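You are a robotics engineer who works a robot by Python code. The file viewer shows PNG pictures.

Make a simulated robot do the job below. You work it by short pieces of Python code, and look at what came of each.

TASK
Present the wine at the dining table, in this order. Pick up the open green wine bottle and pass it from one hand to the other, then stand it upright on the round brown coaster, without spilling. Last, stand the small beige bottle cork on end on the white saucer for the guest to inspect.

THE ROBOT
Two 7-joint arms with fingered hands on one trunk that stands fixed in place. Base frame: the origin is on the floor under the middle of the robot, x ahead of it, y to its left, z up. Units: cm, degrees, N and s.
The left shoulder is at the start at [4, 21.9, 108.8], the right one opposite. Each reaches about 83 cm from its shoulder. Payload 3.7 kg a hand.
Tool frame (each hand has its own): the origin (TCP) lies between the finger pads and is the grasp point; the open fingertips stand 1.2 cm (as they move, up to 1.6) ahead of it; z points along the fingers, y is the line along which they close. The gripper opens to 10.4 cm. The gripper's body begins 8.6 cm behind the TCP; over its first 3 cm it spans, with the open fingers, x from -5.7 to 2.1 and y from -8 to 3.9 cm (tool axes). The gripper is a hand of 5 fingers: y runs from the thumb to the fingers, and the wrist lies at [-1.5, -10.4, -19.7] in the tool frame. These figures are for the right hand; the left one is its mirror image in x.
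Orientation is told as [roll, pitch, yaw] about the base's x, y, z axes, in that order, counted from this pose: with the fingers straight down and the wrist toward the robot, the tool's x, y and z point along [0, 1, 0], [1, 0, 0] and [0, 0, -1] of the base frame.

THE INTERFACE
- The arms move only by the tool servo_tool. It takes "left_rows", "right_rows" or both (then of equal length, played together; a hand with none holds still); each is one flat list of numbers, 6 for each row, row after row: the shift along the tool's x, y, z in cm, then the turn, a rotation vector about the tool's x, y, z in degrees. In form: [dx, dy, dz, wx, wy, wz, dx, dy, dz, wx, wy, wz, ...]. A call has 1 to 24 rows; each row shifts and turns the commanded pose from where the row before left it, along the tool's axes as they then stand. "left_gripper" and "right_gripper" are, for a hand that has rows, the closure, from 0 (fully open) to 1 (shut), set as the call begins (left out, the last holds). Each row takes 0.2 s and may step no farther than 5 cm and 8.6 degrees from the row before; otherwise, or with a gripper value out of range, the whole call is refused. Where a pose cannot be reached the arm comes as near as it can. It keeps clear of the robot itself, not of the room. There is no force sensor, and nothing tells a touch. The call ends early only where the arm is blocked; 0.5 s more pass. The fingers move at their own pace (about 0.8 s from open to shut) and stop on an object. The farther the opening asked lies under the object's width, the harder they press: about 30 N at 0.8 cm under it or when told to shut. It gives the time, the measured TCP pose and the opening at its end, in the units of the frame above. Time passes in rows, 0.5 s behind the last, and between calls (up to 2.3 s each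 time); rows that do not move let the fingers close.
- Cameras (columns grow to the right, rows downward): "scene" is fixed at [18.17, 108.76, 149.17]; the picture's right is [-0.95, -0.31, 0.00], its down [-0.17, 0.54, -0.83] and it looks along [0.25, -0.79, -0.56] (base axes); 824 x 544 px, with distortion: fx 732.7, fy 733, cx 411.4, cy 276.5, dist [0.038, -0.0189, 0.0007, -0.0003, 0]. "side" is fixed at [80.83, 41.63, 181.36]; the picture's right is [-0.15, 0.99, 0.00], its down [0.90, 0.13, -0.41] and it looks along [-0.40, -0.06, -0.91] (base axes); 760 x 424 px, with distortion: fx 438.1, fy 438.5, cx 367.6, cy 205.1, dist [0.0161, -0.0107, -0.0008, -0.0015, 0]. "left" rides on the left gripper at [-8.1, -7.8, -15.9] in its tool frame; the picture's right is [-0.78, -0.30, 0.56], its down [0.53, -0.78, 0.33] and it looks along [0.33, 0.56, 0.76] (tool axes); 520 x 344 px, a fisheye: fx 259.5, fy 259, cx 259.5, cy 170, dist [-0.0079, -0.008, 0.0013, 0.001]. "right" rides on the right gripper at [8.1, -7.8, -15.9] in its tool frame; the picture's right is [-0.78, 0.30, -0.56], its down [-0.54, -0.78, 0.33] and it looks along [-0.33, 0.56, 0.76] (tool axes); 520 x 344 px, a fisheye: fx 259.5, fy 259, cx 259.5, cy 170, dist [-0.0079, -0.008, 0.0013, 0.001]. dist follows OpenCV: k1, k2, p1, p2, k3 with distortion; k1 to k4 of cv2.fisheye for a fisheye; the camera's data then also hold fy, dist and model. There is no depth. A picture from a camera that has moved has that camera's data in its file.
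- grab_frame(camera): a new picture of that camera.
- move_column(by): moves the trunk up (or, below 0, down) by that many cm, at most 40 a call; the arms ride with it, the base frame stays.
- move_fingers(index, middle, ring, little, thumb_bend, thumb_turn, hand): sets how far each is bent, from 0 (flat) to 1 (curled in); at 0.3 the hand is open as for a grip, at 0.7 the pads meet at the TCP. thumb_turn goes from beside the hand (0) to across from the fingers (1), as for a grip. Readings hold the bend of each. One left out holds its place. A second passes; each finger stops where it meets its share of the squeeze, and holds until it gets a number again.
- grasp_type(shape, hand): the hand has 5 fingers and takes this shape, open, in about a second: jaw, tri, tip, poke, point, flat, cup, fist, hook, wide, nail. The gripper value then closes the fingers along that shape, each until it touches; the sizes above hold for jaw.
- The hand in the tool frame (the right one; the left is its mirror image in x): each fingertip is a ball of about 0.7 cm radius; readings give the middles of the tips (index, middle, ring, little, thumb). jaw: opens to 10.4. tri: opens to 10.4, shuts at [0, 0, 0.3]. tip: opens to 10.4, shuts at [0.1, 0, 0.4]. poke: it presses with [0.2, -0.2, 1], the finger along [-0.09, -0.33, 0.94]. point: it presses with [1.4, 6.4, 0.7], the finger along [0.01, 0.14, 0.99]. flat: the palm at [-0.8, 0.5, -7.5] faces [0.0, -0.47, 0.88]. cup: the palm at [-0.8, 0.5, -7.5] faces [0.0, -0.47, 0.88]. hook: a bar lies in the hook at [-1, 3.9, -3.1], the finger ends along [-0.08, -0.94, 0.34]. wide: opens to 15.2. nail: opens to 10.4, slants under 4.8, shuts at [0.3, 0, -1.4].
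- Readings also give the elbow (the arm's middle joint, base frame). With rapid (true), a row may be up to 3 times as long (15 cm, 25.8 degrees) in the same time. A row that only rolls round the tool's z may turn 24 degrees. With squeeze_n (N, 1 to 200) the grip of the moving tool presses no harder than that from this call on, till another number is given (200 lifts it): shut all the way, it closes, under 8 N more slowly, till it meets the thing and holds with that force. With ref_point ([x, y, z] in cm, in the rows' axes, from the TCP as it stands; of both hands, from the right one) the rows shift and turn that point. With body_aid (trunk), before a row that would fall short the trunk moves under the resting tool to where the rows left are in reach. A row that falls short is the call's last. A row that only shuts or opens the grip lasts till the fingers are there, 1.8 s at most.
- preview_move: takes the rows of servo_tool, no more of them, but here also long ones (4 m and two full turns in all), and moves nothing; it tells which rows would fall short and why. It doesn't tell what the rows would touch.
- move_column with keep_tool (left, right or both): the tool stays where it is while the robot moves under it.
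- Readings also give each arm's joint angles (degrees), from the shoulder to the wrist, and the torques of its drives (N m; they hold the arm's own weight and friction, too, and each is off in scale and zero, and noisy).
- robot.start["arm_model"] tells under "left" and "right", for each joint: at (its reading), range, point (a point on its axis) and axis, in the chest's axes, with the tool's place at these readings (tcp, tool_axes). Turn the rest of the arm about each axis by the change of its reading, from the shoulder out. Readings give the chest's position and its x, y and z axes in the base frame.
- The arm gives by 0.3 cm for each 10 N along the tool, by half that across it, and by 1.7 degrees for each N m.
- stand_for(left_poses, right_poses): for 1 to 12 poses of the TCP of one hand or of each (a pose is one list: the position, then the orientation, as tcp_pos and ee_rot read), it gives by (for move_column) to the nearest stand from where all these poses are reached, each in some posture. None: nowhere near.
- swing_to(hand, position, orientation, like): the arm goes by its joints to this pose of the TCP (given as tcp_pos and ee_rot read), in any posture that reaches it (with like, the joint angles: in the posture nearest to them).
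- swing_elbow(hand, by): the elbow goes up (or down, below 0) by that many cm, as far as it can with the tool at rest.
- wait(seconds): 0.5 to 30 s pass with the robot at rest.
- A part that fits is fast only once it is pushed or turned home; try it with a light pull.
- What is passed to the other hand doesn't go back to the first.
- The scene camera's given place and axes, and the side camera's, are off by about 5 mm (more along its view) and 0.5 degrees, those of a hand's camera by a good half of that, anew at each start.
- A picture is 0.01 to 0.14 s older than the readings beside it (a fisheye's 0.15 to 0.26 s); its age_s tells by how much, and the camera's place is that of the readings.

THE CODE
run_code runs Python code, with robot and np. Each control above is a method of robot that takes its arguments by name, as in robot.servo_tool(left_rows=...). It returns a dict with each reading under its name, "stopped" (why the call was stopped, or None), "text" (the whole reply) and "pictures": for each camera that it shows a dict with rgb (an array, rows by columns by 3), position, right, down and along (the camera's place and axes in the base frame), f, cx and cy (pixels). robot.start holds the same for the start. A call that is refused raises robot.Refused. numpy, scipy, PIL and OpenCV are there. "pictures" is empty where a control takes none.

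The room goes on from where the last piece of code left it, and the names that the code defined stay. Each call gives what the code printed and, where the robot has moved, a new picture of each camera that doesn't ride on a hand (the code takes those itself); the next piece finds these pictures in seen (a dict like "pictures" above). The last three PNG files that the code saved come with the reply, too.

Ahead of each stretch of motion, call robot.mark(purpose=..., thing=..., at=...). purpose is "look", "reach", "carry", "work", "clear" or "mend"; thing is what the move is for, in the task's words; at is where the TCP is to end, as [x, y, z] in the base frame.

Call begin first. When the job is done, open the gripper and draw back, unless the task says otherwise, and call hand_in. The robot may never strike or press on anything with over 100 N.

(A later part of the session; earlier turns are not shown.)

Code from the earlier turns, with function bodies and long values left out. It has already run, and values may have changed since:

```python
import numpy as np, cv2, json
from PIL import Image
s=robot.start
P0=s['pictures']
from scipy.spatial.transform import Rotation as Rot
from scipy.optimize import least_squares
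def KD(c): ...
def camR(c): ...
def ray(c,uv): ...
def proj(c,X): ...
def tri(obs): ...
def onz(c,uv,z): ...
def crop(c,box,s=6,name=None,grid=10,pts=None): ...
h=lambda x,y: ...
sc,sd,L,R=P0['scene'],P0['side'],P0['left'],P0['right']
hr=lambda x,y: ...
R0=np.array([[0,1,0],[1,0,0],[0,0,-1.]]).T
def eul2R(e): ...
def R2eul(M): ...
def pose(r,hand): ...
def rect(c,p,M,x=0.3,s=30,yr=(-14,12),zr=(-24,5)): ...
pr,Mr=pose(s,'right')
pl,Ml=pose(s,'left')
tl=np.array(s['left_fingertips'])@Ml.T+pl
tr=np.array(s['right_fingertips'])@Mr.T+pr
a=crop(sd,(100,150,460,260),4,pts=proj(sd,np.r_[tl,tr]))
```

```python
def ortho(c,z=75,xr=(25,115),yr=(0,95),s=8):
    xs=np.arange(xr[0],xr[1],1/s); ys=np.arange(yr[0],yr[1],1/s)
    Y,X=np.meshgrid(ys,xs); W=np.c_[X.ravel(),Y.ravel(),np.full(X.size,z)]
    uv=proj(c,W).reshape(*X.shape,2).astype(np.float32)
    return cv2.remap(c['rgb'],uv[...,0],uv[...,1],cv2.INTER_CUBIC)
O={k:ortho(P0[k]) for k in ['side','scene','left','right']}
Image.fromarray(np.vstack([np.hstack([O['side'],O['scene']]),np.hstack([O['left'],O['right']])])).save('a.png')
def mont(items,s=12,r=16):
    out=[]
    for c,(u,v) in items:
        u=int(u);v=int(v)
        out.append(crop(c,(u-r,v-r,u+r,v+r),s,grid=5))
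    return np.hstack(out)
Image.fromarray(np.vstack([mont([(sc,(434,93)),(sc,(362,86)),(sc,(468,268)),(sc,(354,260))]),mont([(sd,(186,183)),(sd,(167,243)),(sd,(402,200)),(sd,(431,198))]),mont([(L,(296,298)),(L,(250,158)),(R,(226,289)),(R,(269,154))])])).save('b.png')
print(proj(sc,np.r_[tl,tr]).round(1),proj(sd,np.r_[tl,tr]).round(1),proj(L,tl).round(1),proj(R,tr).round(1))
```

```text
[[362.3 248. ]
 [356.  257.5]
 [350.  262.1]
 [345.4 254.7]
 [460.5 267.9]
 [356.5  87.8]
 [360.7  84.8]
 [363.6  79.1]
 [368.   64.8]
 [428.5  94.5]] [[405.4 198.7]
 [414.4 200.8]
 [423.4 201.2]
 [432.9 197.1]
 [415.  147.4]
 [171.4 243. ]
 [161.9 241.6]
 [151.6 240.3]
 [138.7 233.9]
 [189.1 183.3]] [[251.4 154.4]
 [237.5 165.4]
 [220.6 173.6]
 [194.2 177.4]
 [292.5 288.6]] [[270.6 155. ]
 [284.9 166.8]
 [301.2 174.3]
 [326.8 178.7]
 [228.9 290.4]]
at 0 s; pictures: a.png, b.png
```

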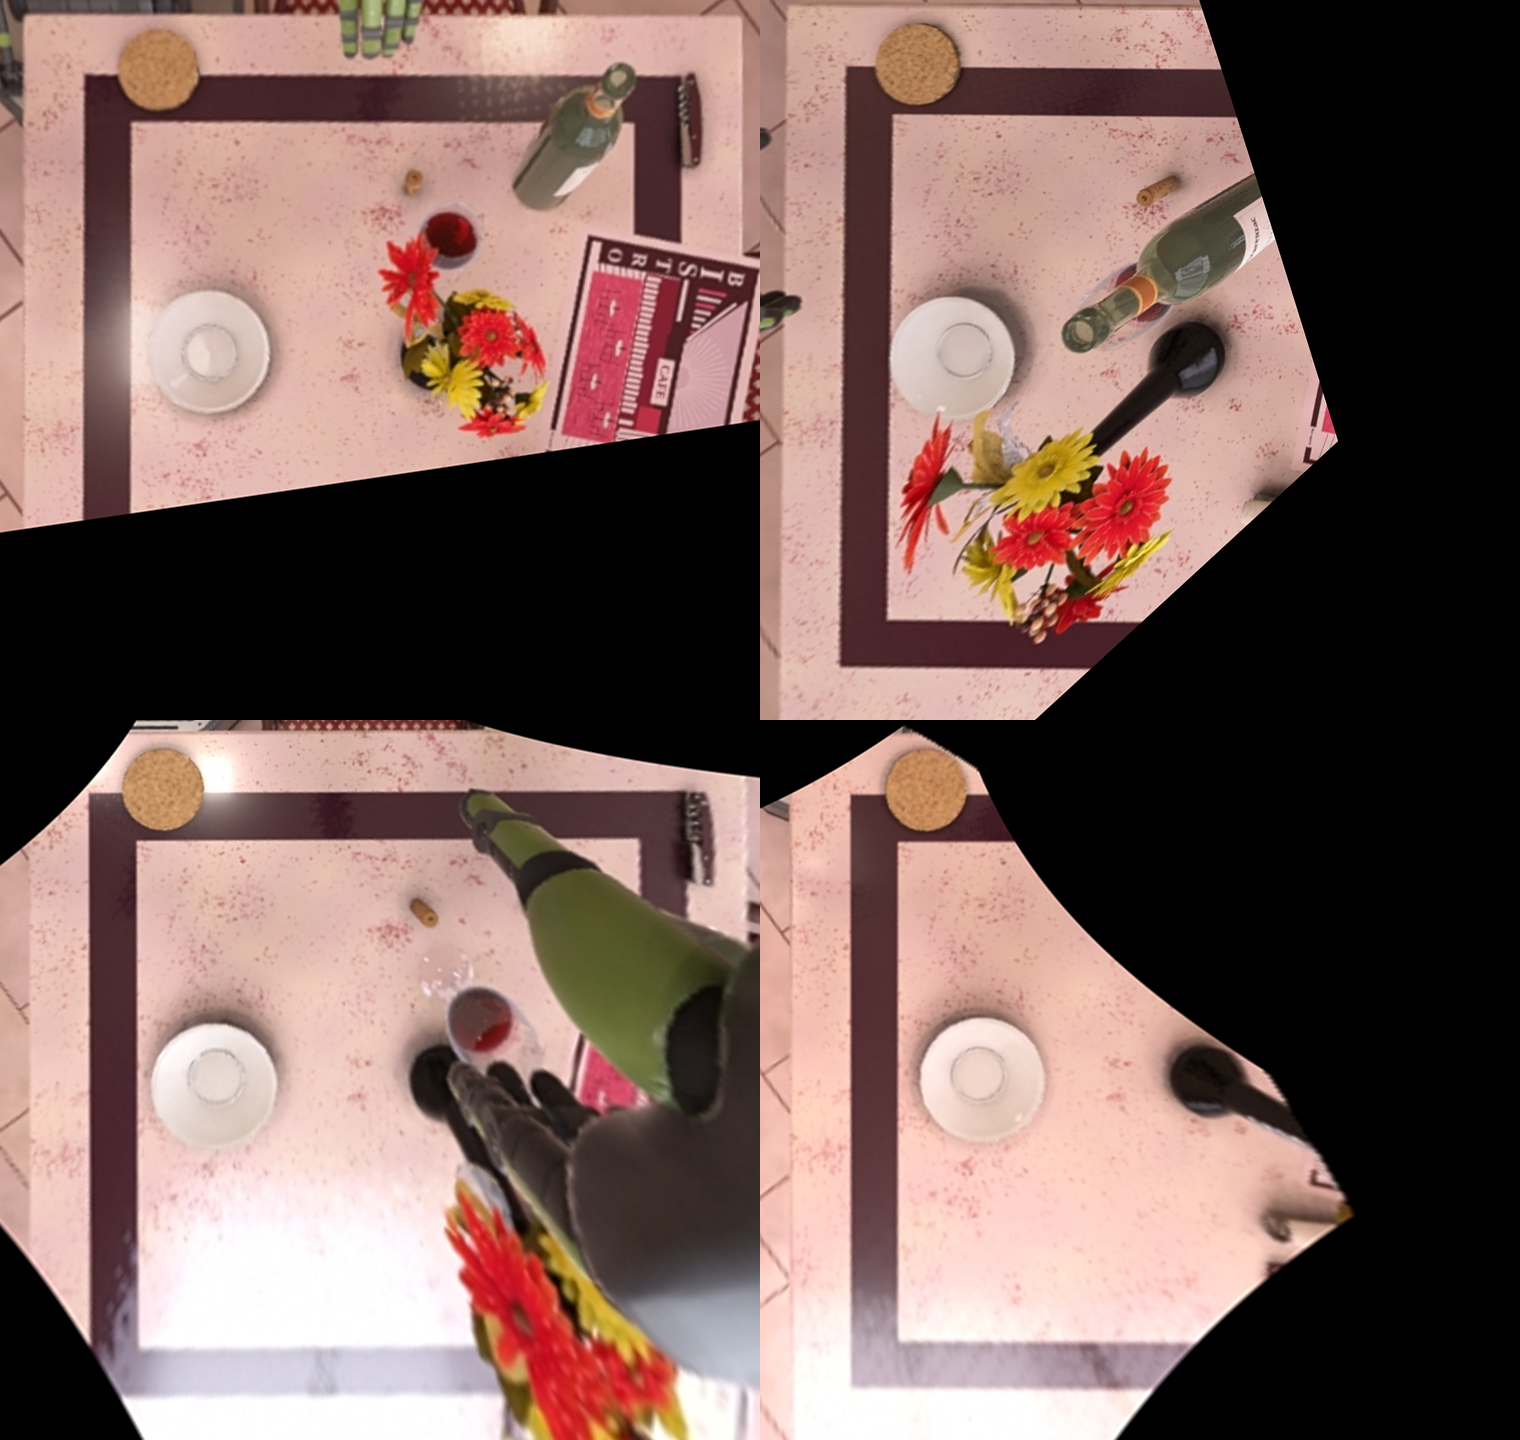

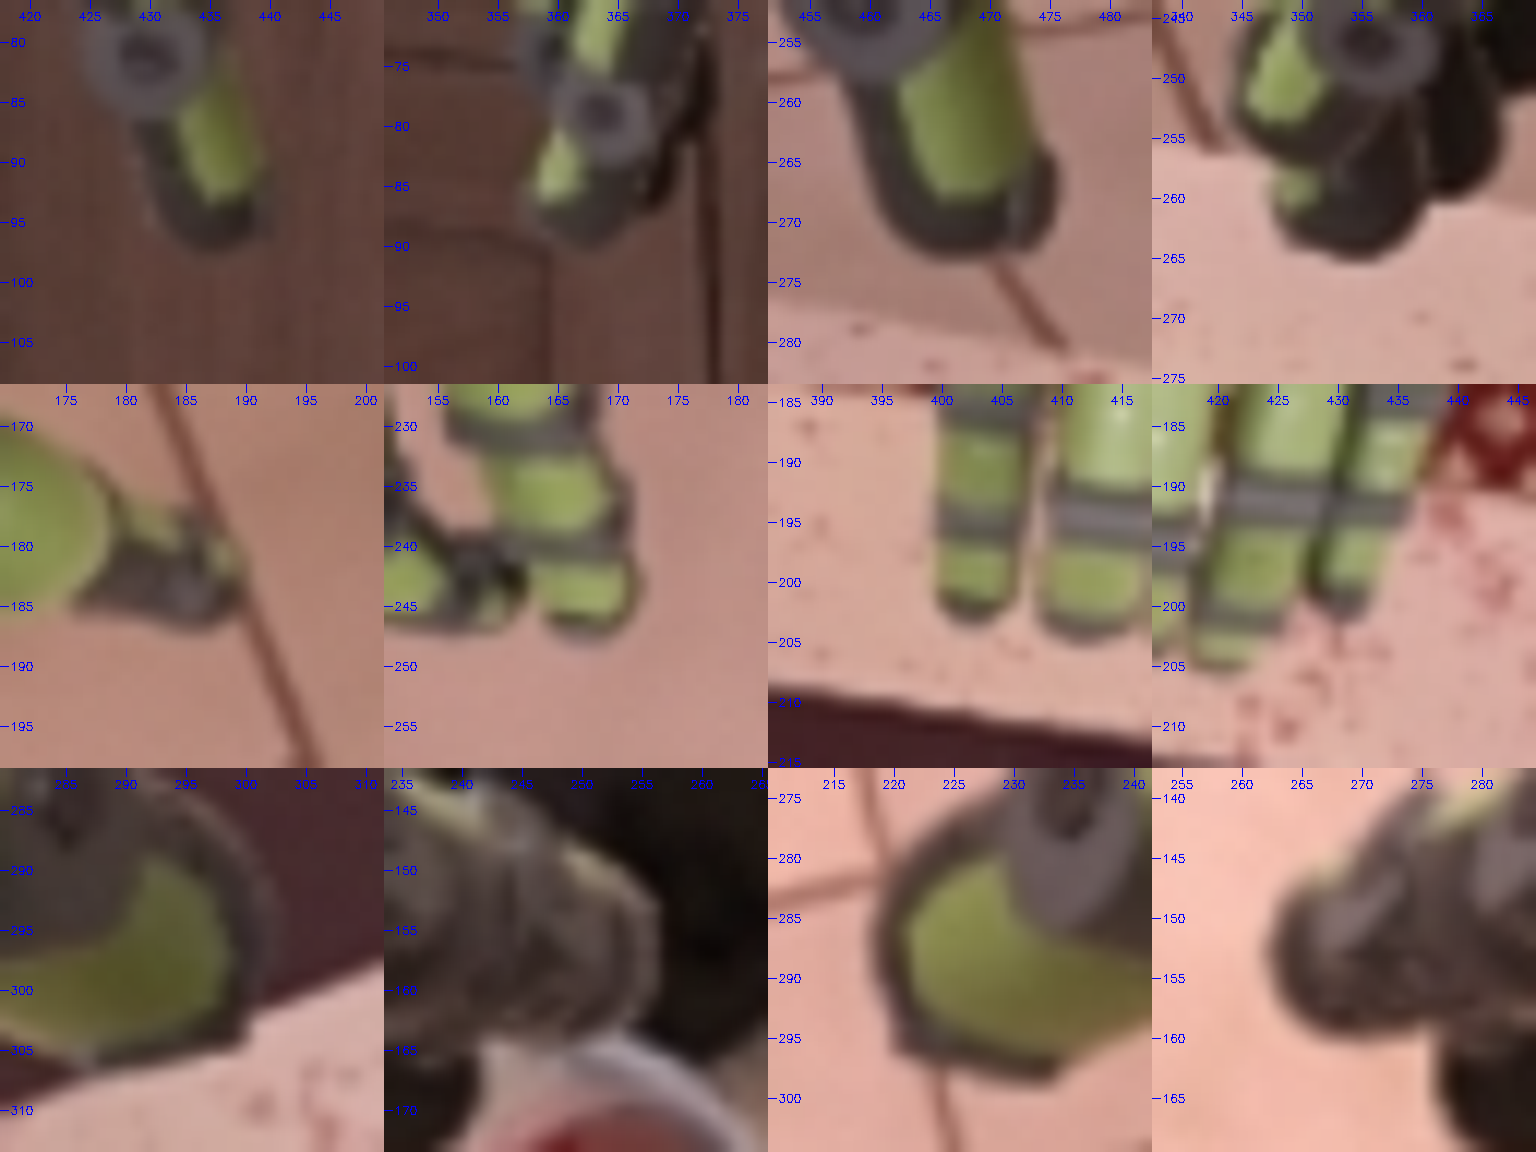

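```python
def hp(a):
    g=a[...,1].astype(np.float32); g=cv2.GaussianBlur(g,(0,0),1.3)/ (cv2.GaussianBlur(g,(0,0),8)+5); return g
def match(cA,cB,z=75,xr=(27,112),yr=(3,90),s=8,half=24,sr=14,th=0.72,step=24):
    A=hp(ortho(cA,z,xr,yr,s));B=hp(ortho(cB,z,xr,yr,s)); out=[]
    rawA=ortho(cA,z,xr,yr,s); rawB=ortho(cB,z,xr,yr,s)
    for i in range(half+sr,A.shape[0]-half-sr,step):
        for j in range(half+sr,A.shape[1]-half-sr,step):
            pa=rawA[i-half:i+half,j-half:j+half].astype(int); pb=rawB[i-half:i+half,j-half:j+half].astype(int)
            if pa[...,0].min()<120 or pb[...,0].min()<120: continue
            if (pa[...,0]-pa[...,1]).mean()<15: continue
            T=A[i-half:i+half,j-half:j+half]; S=B[i-half-sr:i+half+sr,j-half-sr:j+half+sr]
            m=cv2.matchTemplate(S,T,cv2.TM_CCOEFF_NORMED); _,mx,_,(u,v)=cv2.minMaxLoc(m)
            if mx<th or u in(0,2*sr) or v in (0,2*sr): continue
            du=(m[v,u-1]-m[v,u+1])/(2*(m[v,u-1]-2*mx+m[v,u+1])); dv=(m[v-1,u]-m[v+1,u])/(2*(m[v-1,u]-2*mx+m[v+1,u]))
            Xa=[xr[0]+i/s,yr[0]+j/s,z]; Xb=[xr[0]+(i+v+dv-sr)/s,yr[0]+(j+u+du-sr)/s,z]
            out.append((proj(cA,Xa)[0],proj(cB,Xb)[0]))
    return out
names=['scene','side','left','right']
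MT={}
for i,a in enumerate(names):
    for b in names[i+1:]:
        MT[a,b]=match(P0[a],P0[b]); print(a,b,len(MT[a,b]))
def adj(c,p):
    c=dict(c); M=camR(c); c['position']=np.array(c['position'])+M.T@p[:3]
    M2=Rot.from_rotvec(np.radians(p[3:6])).as_matrix()@M
    c['right'],c['down'],c['along']=M2; return c
def rays(c,uv):
    K,D=KD(c); p=np.array(uv,float).reshape(-1,1,2)
    n=(cv2.fisheye.undistortPoints(p,K,D) if c['model']=='fisheye' else cv2.undistortPoints(p,K,D)).reshape(-1,2)
    return np.c_[n,np.ones(len(n))]@camR(c)
def onzs(c,uv,z):
    d=rays(c,uv);o=np.array(c['position']); return o+d*((z-o[2])/d[:,2:3])
tips=[('scene',tr[4],(434.8,93)),('scene',tr[0],(362.3,86.2)),('scene',tl[4],(466.6,266.3)),('scene',tl[2],(354.7,259.3)),
('side',tr[0],(167.7,244.3)),('side',tr[4],(185.5,183.5)),('side',tl[0],(402.5,200.3)),('side',tl[3],(430,198.3)),
('left',tl[0],(249,157.3)),('left',tl[4],(291.5,293)),('right',tr[0],(269.8,152.5)),('right',tr[4],(228.5,287))]
sig={'scene':[.4,.4,.8,.4,.4,.4],'side':[.4,.4,.8,.4,.4,.4],'left':[.25,.25,.4,.3,.3,.3],'right':[.25,.25,.4,.3,.3,.3]}
def res(p):
    C={n:adj(P0[n],p[6*i:6*i+6]) for i,n in enumerate(names)}; z=p[24]; r=[]
    for i,n in enumerate(names): r+=list(p[6*i:6*i+6]/np.array(sig[n]))
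    for (a,b),m in MT.items():
        if not m: continue
        m=np.array(m); r+=list(((onzs(C[a],m[:,0],z)-onzs(C[b],m[:,1],z))[:,:2]/0.12).ravel())
    for n,X,uv in tips: r+=list((proj(C[n],X)[0]-uv)/(1.0 if n in('scene','side') else 2))
    return np.array(r)
f=least_squares(res,np.r_[np.zeros(24),75],loss='soft_l1')
print(f.x[:24].reshape(4,6).round(2),f.x[24],np.sqrt(np.mean(f.fun**2)),f.fun[-24:].round(1))
print('sd z',np.sqrt(np.linalg.inv(f.jac.T@f.jac)[24,24]))
COR={n:f.x[6*i:6*i+6] for i,n in enumerate(names)}; ZT=f.x[24]
sc,sd,L,R=[adj(P0[n],COR[n]) for n in names]
print('inner corner',tri([(sc,h(921,653)),(sd,h(591,435)),(L,h(954,322)),(R,hr(124,1247))]))
print('coaster',tri([(sc,h(990,690)),(sd,h(626,394)),(L,h(966,401)),(R,hr(67,1286))]))
print('saucer',tri([(sc,h(544,651)),(sd,h(621,673)),(L,h(712,170)),(R,hr(192,938))]))
print('cork top',tri([(sc,(324.9,450.9)),(sd,(427,261.2)),(L,(292.4,220.4))]))
print('bottle top',tri([(sc,(240.3,385.3)),(sd,(530.3,230.3))]))
print('wine',tri([(sc,h(490,850)),(sd,h(886,586)),(L,h(503,370))]))
```

```text
scene side 56
scene left 48
scene right 27
side left 81
side right 56
left right 90
[[-0.17 -0.05  0.48  0.12  0.29  0.39]
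 [ 0.25  0.1   0.32 -0.18 -0.2   0.17]
 [ 0.07 -0.29  0.15  0.21 -0.17 -0.43]
 [-0.    0.23 -0.26  0.01 -0.07  0.08]] 75.09380123793787 1.9280887358902368 [-0.2 -0.4 -0.  -0.8 -0.4  0.9  0.3  1.3 -0.6 -0.8 -0.2 -0.1  0.2 -0.7
  0.3 -0.2  0.3 -0.3  0.1 -0.5  0.2  0.   0.1 -0.6]
sd z 0.15819134157665163
inner corner (array([39.93, 17.04, 74.94]), [0.1, 0.04, 0.13, 0.08])
coaster (array([33.57, 20.44, 75.36]), [0.12, 0.06, 0.15, 0.11])
saucer (array([68.77, 27.03, 75.43]), [0.09, 0.12, 0.1, 0.06])
cork top (array([48.12, 51.9 , 79.49]), [0.06, 0.04, 0.04])
bottle top (array([ 47.41,  67.86, 104.76]), [0.02, 0.02])
wine (array([56.55, 55.24, 84.42]), [0.25, 0.32, 0.36])
at 0 s; pictures: none, as the robot has not moved
```

```python
def circ(c,r,z,n=48):
    t=np.linspace(0,2*np.pi,n,endpoint=False); return np.c_[c[0]+r*np.cos(t),c[1]+r*np.sin(t),np.full(n,z)]
B=np.array([47.41,67.86]); CK=np.array([48.12,51.9]); GL=np.array([56.55,55.24]); CO=np.array([33.57,20.44]); SA=np.array([68.77,27.03])
mod=np.vstack([circ(B,3.7,75),circ(B,3.7,85),circ(B,3.7,94),circ(B,1.5,98.5),circ(B,1.5,104.5),circ(CK,1.05,75,20),circ(CK,1.05,79.5,20),circ(GL,3.9,86),circ(GL,3.0,92),circ(GL,3.3,75)])
crop(sc,(190,360,350,544),6,'a.png',pts=proj(sc,mod))
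crop(sd,(400,210,590,330),7,'b.png',pts=proj(sd,mod))
m2=np.vstack([circ(CO,5,75.5),circ(SA,3.0,75.5),circ(SA,7.5,77)])
Image.fromarray(np.vstack([crop(sc,(210,280,540,380),4,pts=proj(sc,m2)),crop(L,(190,40,520,240),4,pts=proj(L,np.vstack([m2,mod[240:]])))])).save('c.png')
print('red flower',tri([(sc,h(385,577)),(sd,h(843,624))]),'yellow',tri([(sc,h(312,690)),(sd,h(910,660))]), 'vase',onz(R,hr(35,808),77))
```

```text
red flower (array([64.36, 49.87, 99.27]), [0.15, 0.15]) yellow (array([65.81, 56.65, 95.62]), [0.14, 0.14]) vase [68.82214665 54.0998838  77.        ]
at 0 s; pictures: a.png, b.png, c.png
```

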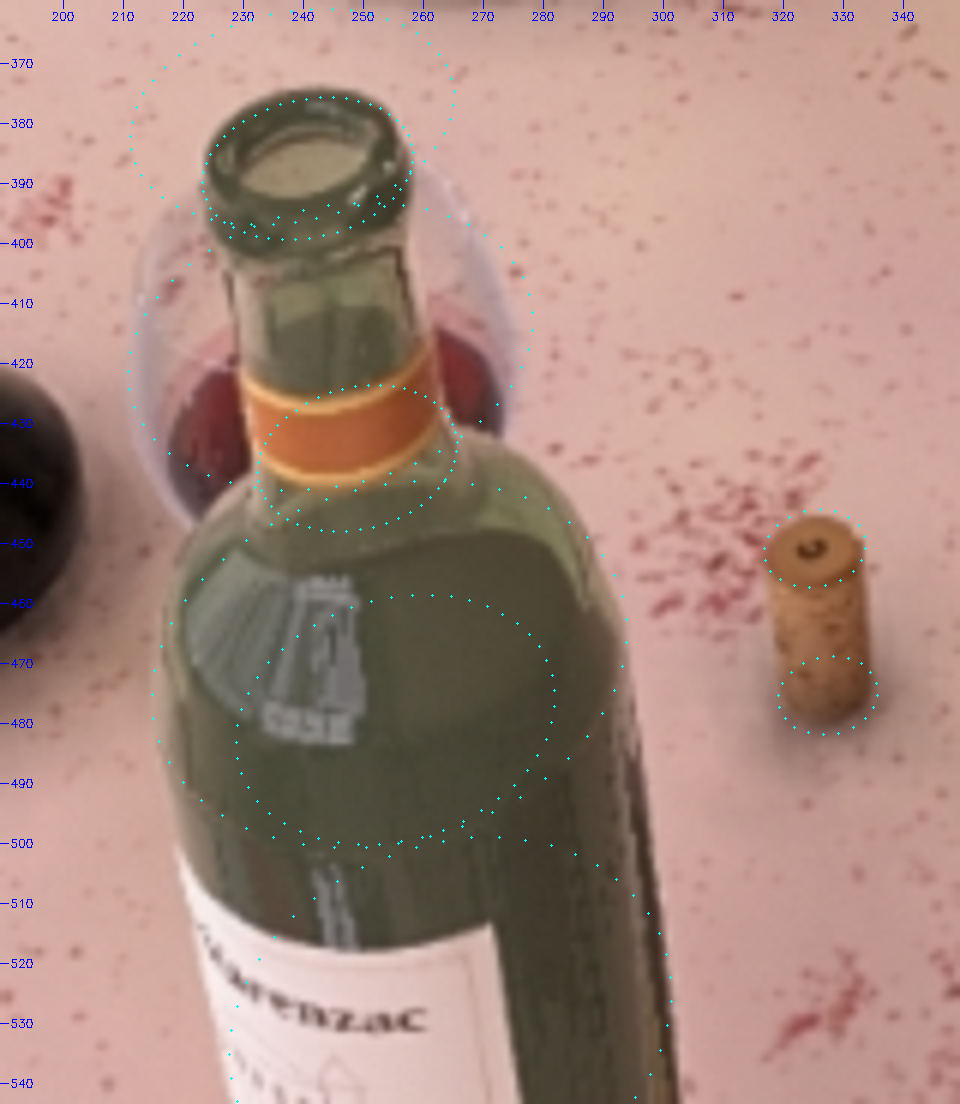

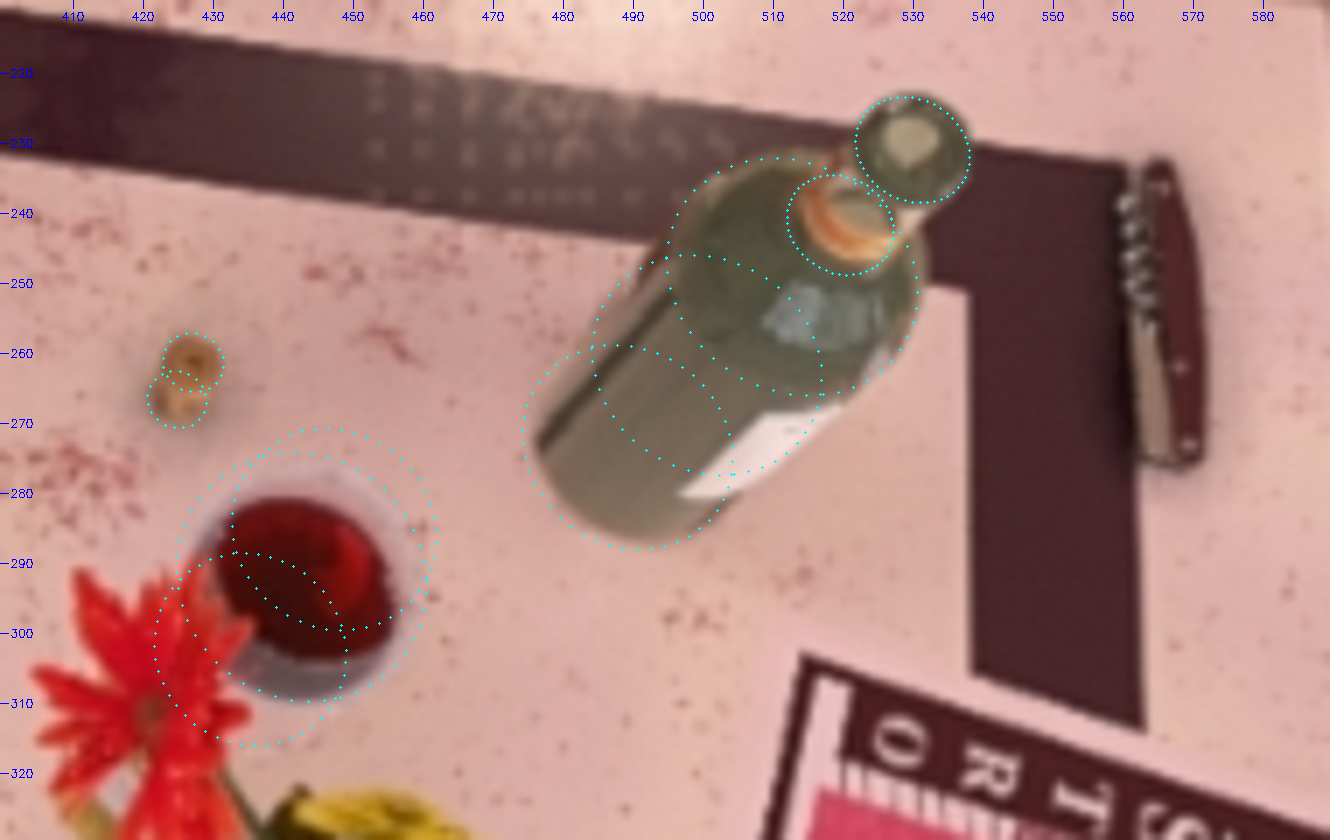

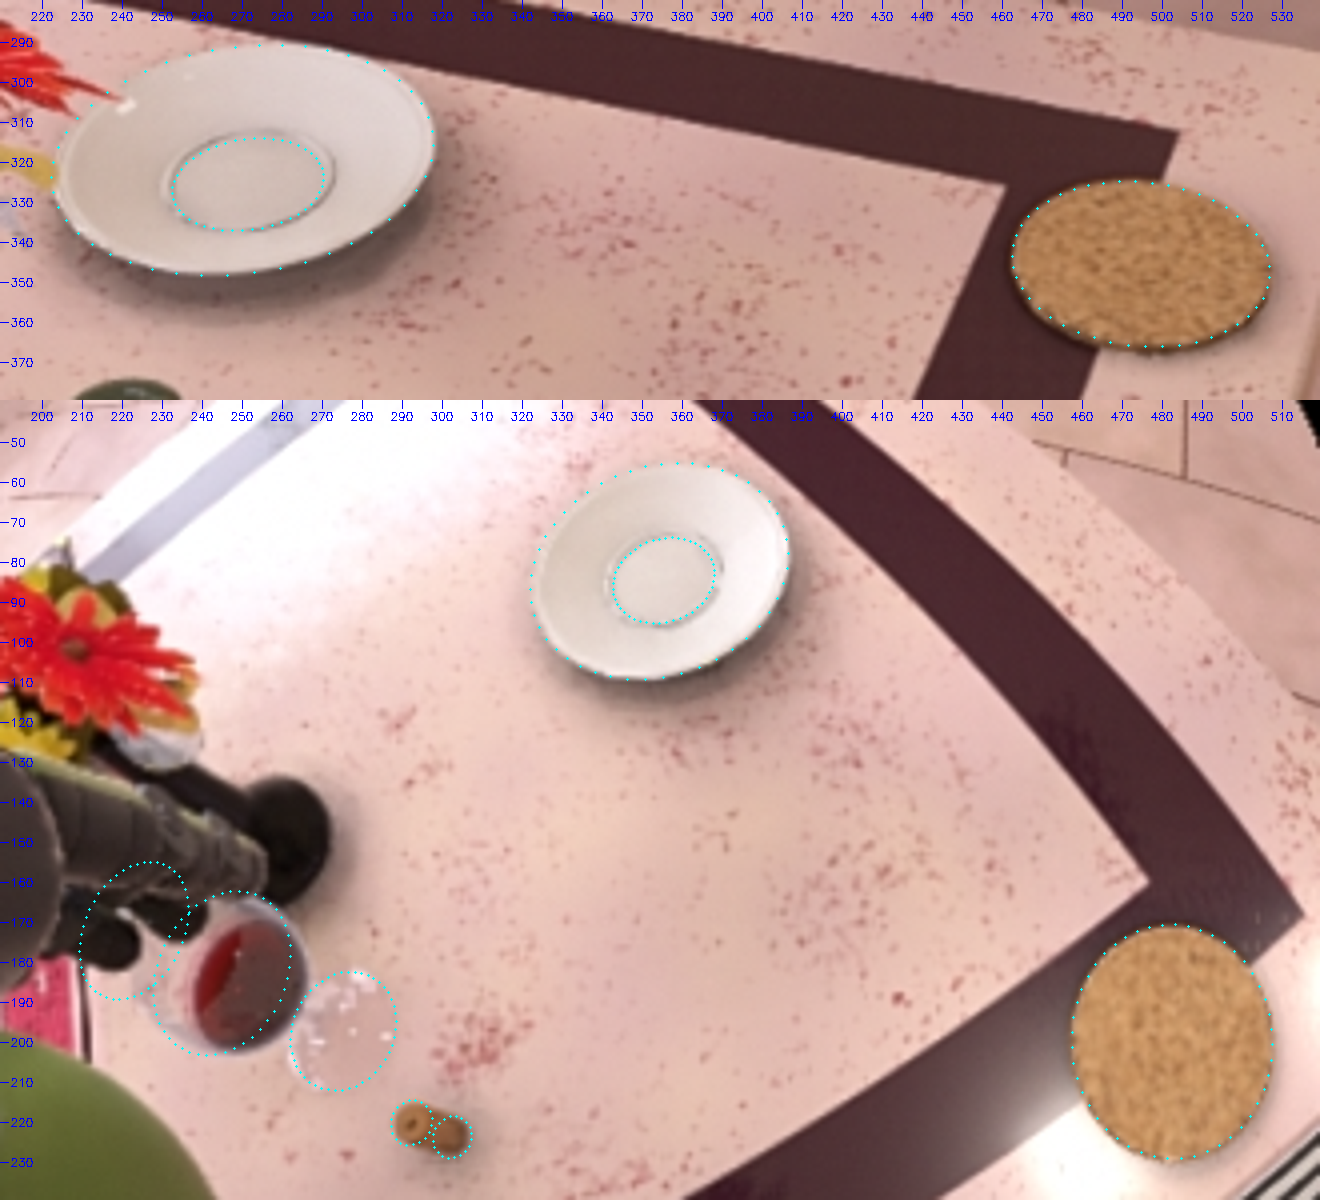

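```python
AM=s['arm_model']
def fk(hand,q,chest=np.array([0.09,0.25,108.69])):
    m=AM[hand]; Rm=np.eye(3); t=np.zeros(3); pts=[]
    for i in range(7):
        p=np.array(m['point'][i]); a=np.array(m['axis'][i]); a=a/np.linalg.norm(a)
        pts.append(Rm@p+t+chest)
        Q=Rot.from_rotvec(a*np.radians(q[i]-m['at'][i])).as_matrix()
        t=t+Rm@(p-Q@p); Rm=Rm@Q
    return Rm@np.array(m['tcp'])+t+chest, Rm@np.array(m['tool_axes']).T, np.array(pts)
def ik(hand,p,M,q0,elb=None,chest=np.array([0.09,0.25,108.69])):
    rg=np.array(AM[hand]['range']); q0=np.clip(q0,rg[:,0]+.1,rg[:,1]-.1)
    def f(q):
        P,Q,pts=fk(hand,q,chest)
        r=[(P-p)*10,np.degrees(Rot.from_matrix(Q.T@M).as_rotvec())*4,(q-q0)*0.01]
        if elb is not None: r.append([(pts[3][2]-elb)*0.5])
        return np.concatenate(r)
    o=least_squares(f,q0,bounds=(rg[:,0],rg[:,1])); P,Q,pts=fk(hand,o.x,chest)
    return o.x,np.linalg.norm(P-p),pts
def side(hand,phi,beta=90):
    a,b=np.radians([phi,beta]); z=np.array([np.sin(b)*np.cos(a),np.sin(b)*np.sin(a),-np.cos(b)])
    y=np.array([-np.sin(a),np.cos(a),0])*(1 if hand=='left' else -1)
    return np.c_[np.cross(y,z),y,z]
def rows_from(p,M,poses):
    out=[]
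    for P,Q in poses:
        out+=list(M.T@(P-p))+list(np.degrees(Rot.from_matrix(M.T@Q).as_rotvec())); p,M=P,Q
    return [float(v) for v in out]
def slerp(A,Bm,t): return A@Rot.from_rotvec(Rot.from_matrix(A.T@Bm).as_rotvec()*t).as_matrix()
def bez(ps,t):
    ps=[np.array(p,float) for p in ps]
    while len(ps)>1: ps=[a*(1-t)+b*t for a,b in zip(ps[:-1],ps[1:])]
    return ps[0]
def ease(t,a=0.25):
    t=np.clip(t,0,1); v=1/(1-a)
    return v*t*t/(2*a) if t<a else (1-v*(1-t)**2/(2*a) if t>1-a else v*(t-a/2))
def curve(ps,A,Bm,n,rw=(0,1),a=0.25):
    T=np.linspace(0,1,400); X=np.array([bez(ps,t) for t in T]); S=np.r_[0,np.cumsum(np.linalg.norm(np.diff(X,axis=0),axis=1))]
    out=[]
    for k in range(1,n+1):
        u=ease(k/n,a); t=np.interp(u*S[-1],S,T) if S[-1]>1e-6 else u
        out.append((bez(ps,t),slerp(A,Bm,np.clip((u-rw[0])/(rw[1]-rw[0]),0,1))))
    return out
def lim(rows):
    r=np.array(rows).reshape(-1,6); return len(r),np.linalg.norm(r[:,:3],axis=1).max().round(2),np.linalg.norm(r[:,3:],axis=1).max().round(2)
def track(hand,poses,q,every=3,chest=np.array([0.09,0.25,108.69])):
    for k,(P,Q) in enumerate(poses):
        q,e,pts=ik(hand,P,Q,np.array(q,float),chest=chest)
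        if k%every==0 or k==len(poses)-1: print(k,P.round(1),q.round(0),'err',round(e,2),'elb',pts[3].round(0),'wr',pts[5].round(0))
    return q
PHI=12; Mg=side('left',PHI); pg=np.r_[B,75+16.5]+0.4*Mg[:,2]
pre=pg-9*Mg[:,2]
path1=curve([pl,pl+[-5,8,-3],pre-5*Mg[:,2]+[0,0,2],pre],Ml,Mg,21,rw=(0,0.95),a=0.2)
r1=rows_from(pl,Ml,path1); print(lim(r1))
q=track('left',path1,s['left_joint angles'])
print(robot.preview_move(left_rows=r1+[0,0,4.5,0,0,0]*2)['text'])
```

```text
(21, np.float64(1.65), np.float64(7.97))
0 [ 39.   44.4 105.3] [ 10.  85.  27. 111.  86. -91.  20.] err 0.0 elb [  6.  54. 108.] wr [ 28.  46. 125.]
3 [ 37.7  46.9 104.2] [  7.  68.  43. 116.  75. -98.  21.] err 0.0 elb [ 7. 52. 98.] wr [ 24.  49. 122.]
6 [ 36.2  51.1 102.1] [  2.  48.  59. 120.  64. -95.  23.] err 0.0 elb [ 6. 47. 89.] wr [ 18.  52. 115.]
9 [35.5 55.3 99.6] [  3.  32.  68. 121.  57. -85.  25.] err 0.0 elb [ 6. 40. 83.] wr [ 15.  54. 108.]
12 [35.4 59.4 96.9] [  8.  18.  72. 120.  49. -71.  28.] err 0.0 elb [ 9. 33. 80.] wr [ 14.  53. 100.]
15 [36.3 63.4 94.1] [ 17.   6.  75. 115.  41. -56.  32.] err 0.0 elb [14. 27. 79.] wr [17. 52. 94.]
18 [38.3 65.8 91.8] [ 27.  -0.  77. 109.  35. -43.  34.] err 0.0 elb [19. 24. 81.] wr [21. 52. 90.]
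20 [39.  66.1 91.5] [ 27.   0.  76. 107.  35. -42.  34.] err 0.0 elb [19. 24. 81.] wr [22. 52. 90.]
every row is in reach
left fingertips at the last pose, as now bent (base frame): [[46.8, 73.6, 92.3], [46.9, 73.7, 90.6], [46.4, 73.7, 88.9], [44.7, 73.0, 87.4], [49.1, 62.1, 91.7]]
at 0 s; pictures: scene, side
```

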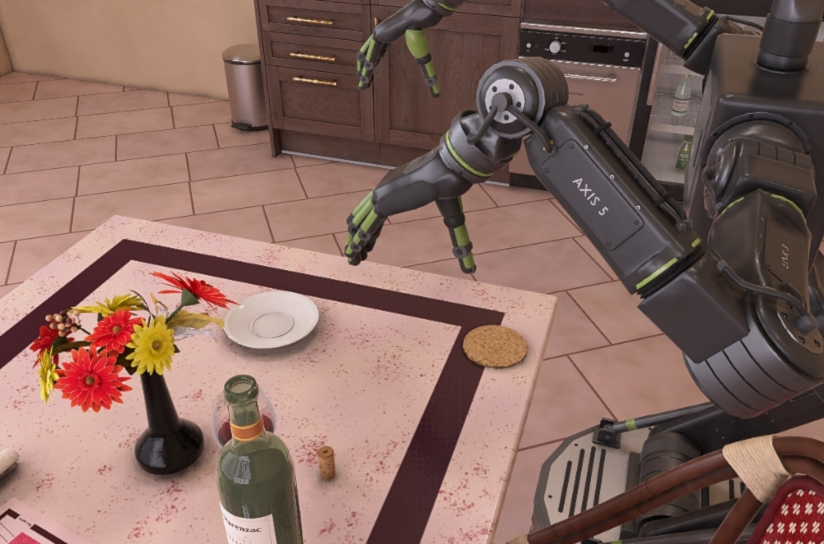

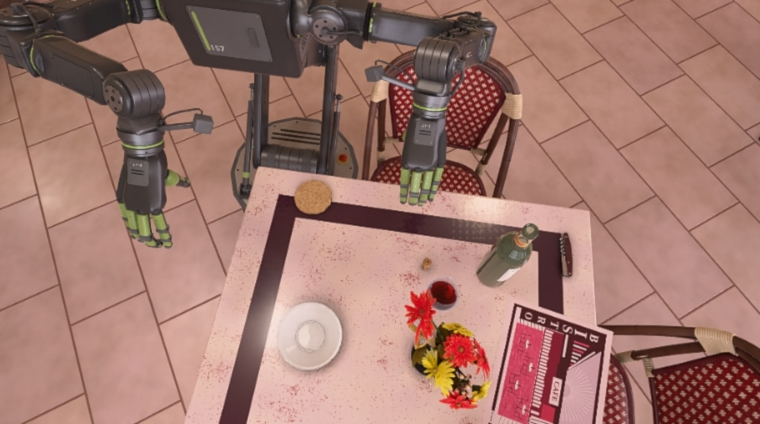

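```python
CMD={'left':(pl,Ml),'right':(pr,Mr)}
def show(r):
    for k in ['t','stopped','left_tcp_pos','left_ee_rot','left_width','left_joint angles','left_elbow','right_tcp_pos','right_ee_rot','right_width','right_joint angles','right_elbow','chest position']: print(k,r[k])
def go(left=None,right=None,**kw):
    global last
    a={}
    if left is not None: a['left_rows']=rows_from(*CMD['left'],left)
    if right is not None: a['right_rows']=rows_from(*CMD['right'],right)
    r=robot.servo_tool(**a,**kw); last=r
    for hd,pp in (('left',left),('right',right)):
        if pp is not None:
            CMD[hd]=pp[-1]; p,M=pose(r,hd)
            print(hd,'err',(p-pp[-1][0]).round(2),np.degrees(Rot.from_matrix(M@pp[-1][1].T).as_rotvec()).round(2))
    if r['stopped']: print('STOPPED',r['text'])
    return r
def cam(n):
    return adj(robot.grab_frame(camera=n)['pictures'][n],COR[n])
robot.mark(purpose='reach',thing='green wine bottle',at=[float(v) for v in pg])
r=go(left=path1,left_gripper=0); print(r['text'])
L1=cam('left')
bm=np.vstack([circ(B,3.65,z) for z in (75,85,94)]+[circ(B,1.5,98.5),circ(B,1.5,104.5),circ(CK,1,75,16),circ(CK,1,79.45,16)])
crop(L1,(0,0,520,344),3,'a.png',grid=20,pts=proj(L1,bm))
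```

```text
left err [ 0.05 -0.11  0.21] [ 0.1   0.02 -0.2 ]
t: 5.2
left_tcp_pos: [39.05, 65.96, 91.71]
left_ee_rot: [-90.0, -0.1, 101.8]
left_width: 10.4
left_shape: jaw
left_bend: [0.3, 0.3, 0.3, 0.3, 0.3, 0.97]
left_fingertips: [[-0.66, 5.79, 0.19], [1.09, 5.88, 0.41], [2.78, 5.9, -0.03], [4.32, 5.71, -1.96], [-0.04, -5.82, 0.16]]
left_joint angles: [27.7, 0.1, 76.5, 108.2, 35.0, -43.2, 33.4]
left_joint torques: [7.82, 6.19, -3.42, 5.51, 0.51, 0.51, 0.18]
left_elbow: [19.23, 23.86, 80.99]
right_tcp_pos: [55.06, 3.31, 108.47]
right_ee_rot: [0.0, 0.1, -0.1]
right_width: 10.34
right_shape: jaw
right_bend: [0.3, 0.3, 0.3, 0.3, 0.3, 0.97]
right_fingertips: [[0.61, 5.85, 0.23], [-1.17, 5.82, 0.34], [-2.84, 5.95, -0.01], [-4.32, 5.68, -1.92], [0.02, -5.88, 0.21]]
right_joint angles: [116.9, 8.3, -91.8, 75.4, -98.9, 84.4, -112.2]
right_joint torques: [14.72, 2.65, 5.87, -1.63, -0.76, -0.51, 0.02]
right_elbow: [31.96, -24.29, 123.32]
left joints allow a turn about the tool's z of: [20.0, -200.0]
trunk travel left (down, up): [-32.5, 14.6]
chest position: [0.19, 0.21, 108.81]
chest axes: [[1.0, 0.0, -0.0016], [0.0, 1.0, -0.0015], [0.0016, 0.0015, 1.0]]
at 5 s; pictures: scene, side, a.png
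```

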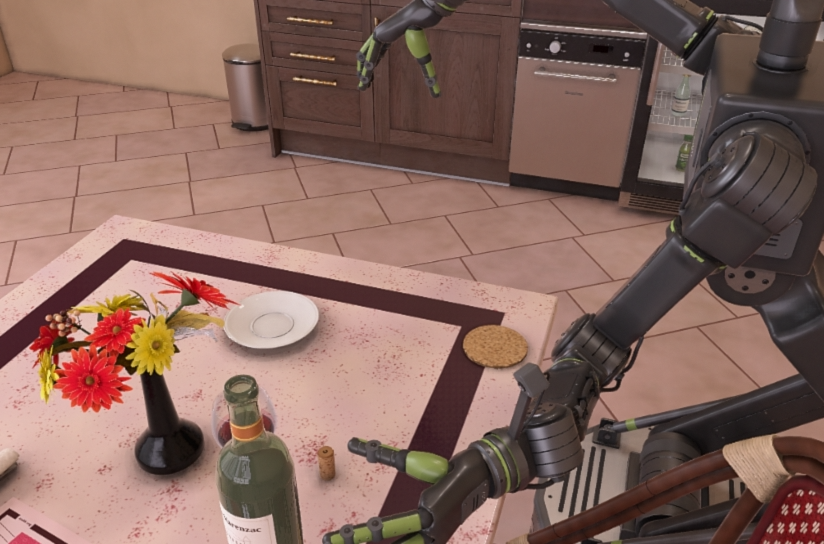

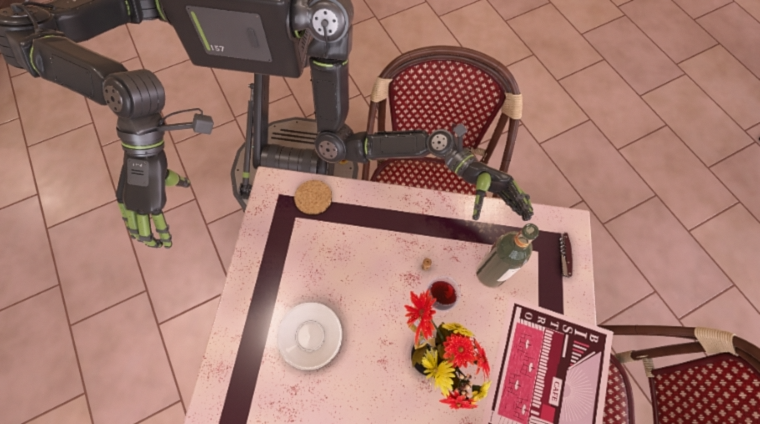

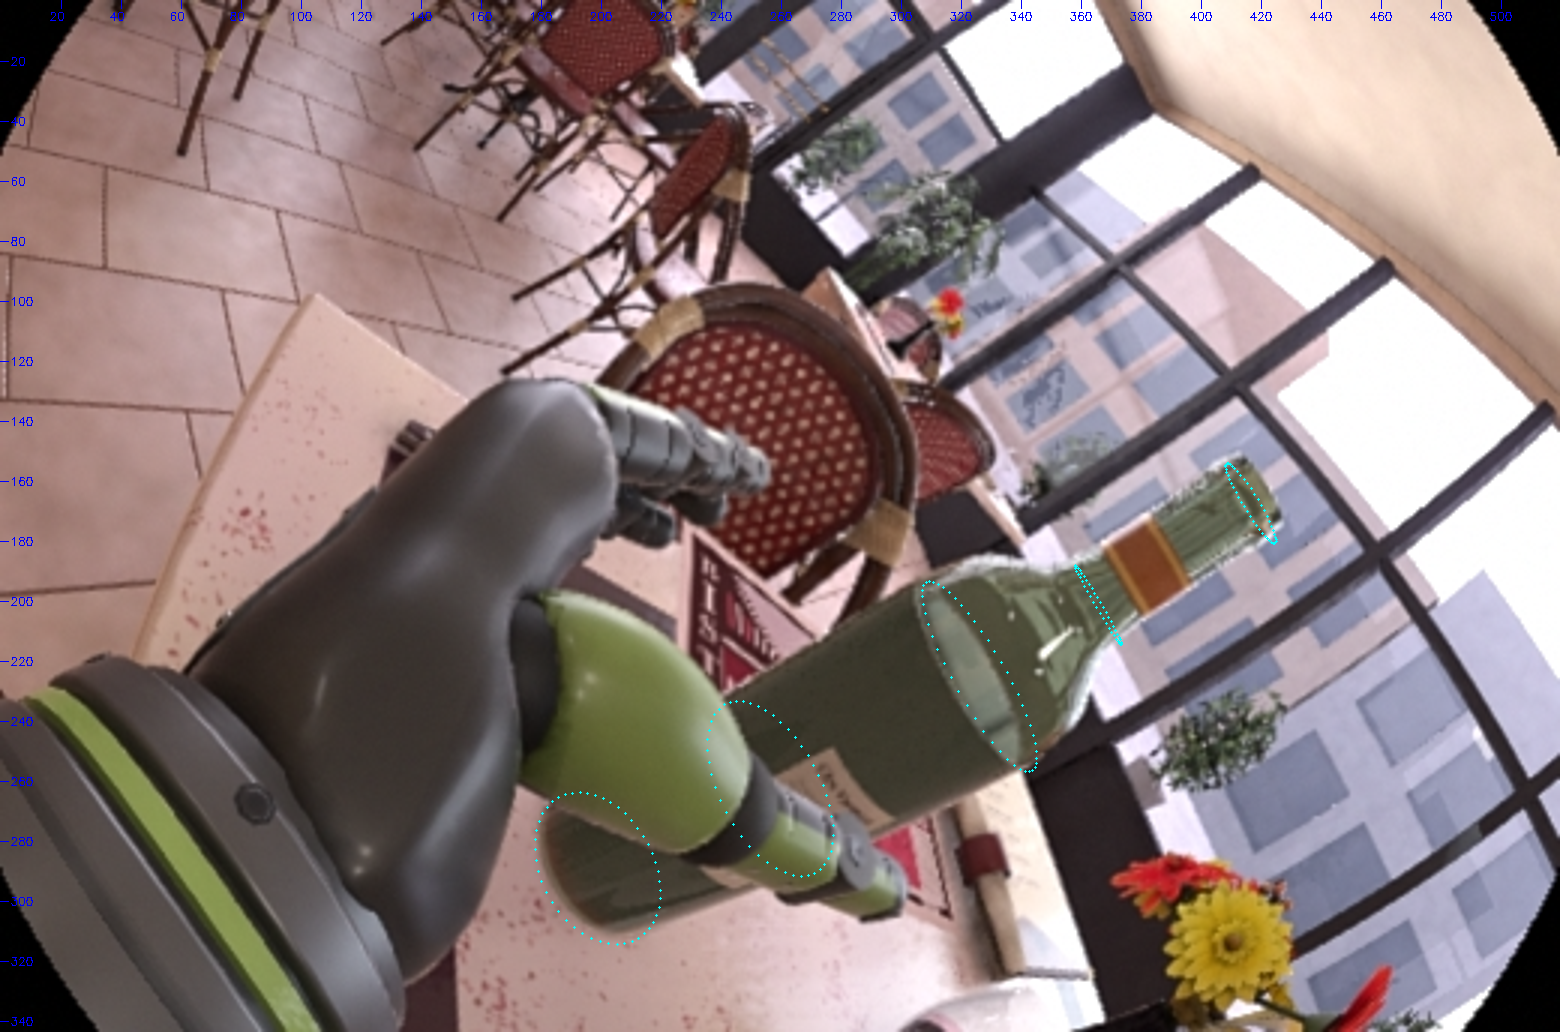

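```python
def upright(c,ctr,zr,w=7,s=25,gam=0.75,marks=()):
    o=np.array(c['position']); d=np.r_[ctr[:2]-o[:2],0]; d/=np.linalg.norm(d); e=np.array([d[1],-d[0],0])
    us=np.arange(-w,w,1/s); zs=np.arange(zr[1],zr[0],-1/s); U,Z=np.meshgrid(us,zs)
    X=np.r_[ctr[:2],0]+U.reshape(-1,1)*e+Z.reshape(-1,1)*np.array([0,0,1.])
    uv=proj(c,X).reshape(*U.shape,2).astype(np.float32)
    a=cv2.remap(c['rgb'],uv[...,0],uv[...,1],cv2.INTER_CUBIC); a=(255*(a/255.)**gam).astype(np.uint8)
    for m in marks:
        for y in range(0,a.shape[0],12): cv2.line(a,(int((m+w)*s),y),(int((m+w)*s),y+4),(0,255,255),1)
    for z in range(int(zr[0])+1,int(zr[1])+1):
        y=int((zr[1]-z)*s); cv2.line(a,(0,y),(14,y),(0,0,255),1); cv2.putText(a,str(z),(16,y+4),0,.4,(0,0,255),1)
    cv2.putText(a,'right=%.2f,%.2f'%(e[0],e[1]),(60,14),0,.5,(0,0,255),1)
    return a
sc1=adj(seen['scene'],COR['scene']); sd1=adj(seen['side'],COR['side'])
mk=(-3.7,-1.5,0,1.5,3.7)
Image.fromarray(np.hstack([upright(c,B,(71,108),s=30,marks=mk) for c in (L1,sc1,sd1)])).save('a.png')
```

```text
at 5 s; pictures: a.png
```

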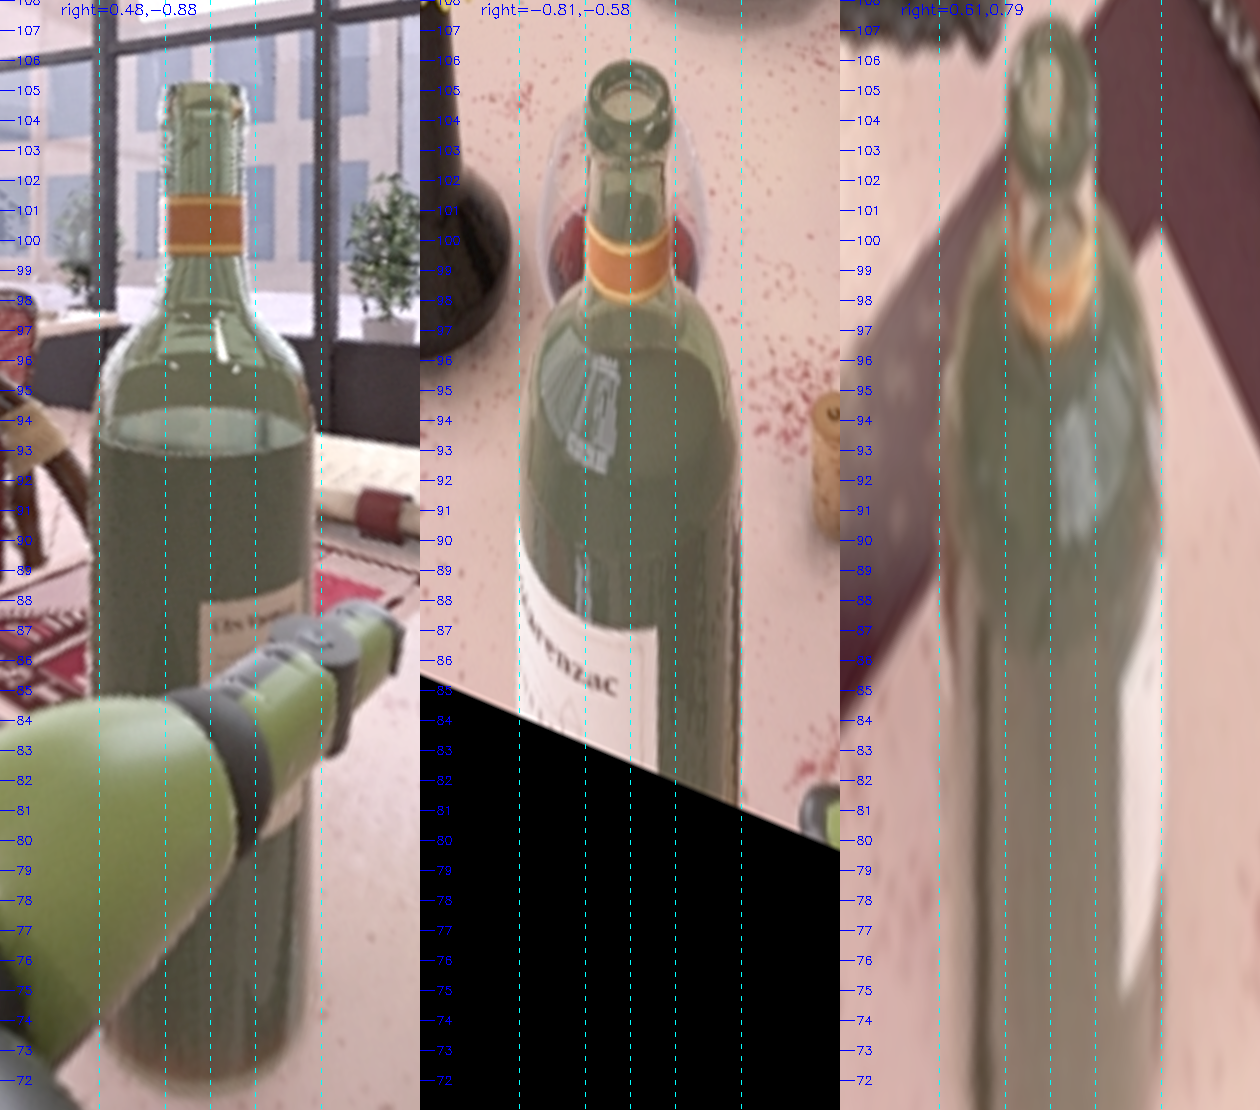

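```python
B=np.array([47.35,68.0])
pg=np.r_[B,91.5]+0.4*Mg[:,2]+np.array([-0.05,0.1,0])
robot.mark(purpose='reach',thing='green wine bottle',at=[float(v) for v in pg])
r=go(left=curve([pre,pg],Mg,Mg,6,a=0.35))
tq0=np.array(r['left_joint torques']); print(r['left_elbow'],tq0)
r=go(left=[CMD['left']],left_gripper=1); print(r['text'])
L2=cam('left')
bm=np.vstack([circ(B,3.65,z) for z in (75,85,93.7)]+[circ(B,1.5,98.5),circ(B,1.5,104.8)])
crop(L2,(0,0,520,344),3,'a.png',grid=20,pts=proj(L2,bm))
```

```text
left err [-0.14 -0.18  0.3 ] [ 0.12 -0.08 -0.2 ]
[23.56, 25.71, 84.27] [10.36  6.65 -3.81  5.15  0.42  0.51  0.07]
left err [-0.09 -0.11  0.27] [ 0.2   0.04 -0.2 ]
t: 8.6
left_tcp_pos: [47.6, 68.07, 91.77]
left_ee_rot: [-90.0, -0.2, 101.8]
left_width: 6.53
left_shape: jaw
left_bend: [0.46, 0.45, 0.45, 0.47, 0.45, 0.99]
left_fingertips: [[-0.61, 3.89, 0.44], [1.13, 3.92, 0.38], [2.71, 4.01, -0.04], [4.25, 3.93, -1.13], [0.01, -4.28, 0.37]]
left_joint angles: [37.3, 3.6, 71.7, 92.6, 29.5, -33.5, 29.1]
left_joint torques: [10.73, 7.26, -4.01, 5.01, 0.49, 0.75, 0.13]
left_elbow: [23.56, 25.71, 84.27]
right_tcp_pos: [55.08, 3.39, 108.21]
right_ee_rot: [0.0, 0.1, -0.1]
right_width: 10.34
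right_shape: jaw
right_bend: [0.3, 0.3, 0.3, 0.3, 0.3, 0.97]
right_fingertips: [[0.61, 5.85, 0.23], [-1.17, 5.82, 0.34], [-2.84, 5.95, -0.01], [-4.32, 5.68, -1.92], [0.02, -5.88, 0.21]]
right_joint angles: [116.9, 8.4, -91.8, 75.6, -98.9, 84.4, -112.1]
right_joint torques: [14.93, 2.5, 5.74, -2.17, -0.75, -0.51, 0.04]
right_elbow: [32.25, -24.5, 123.08]
left joints allow a turn about the tool's z of: [360.0, -200.0]
trunk travel left (down, up): [-32.5, 14.6]
chest position: [0.12, 0.12, 108.77]
chest axes: [[1.0, -0.0001, -0.0021], [0.0001, 1.0, -0.0015], [0.0021, 0.0015, 1.0]]
at 9 s; pictures: scene, side, a.png
```

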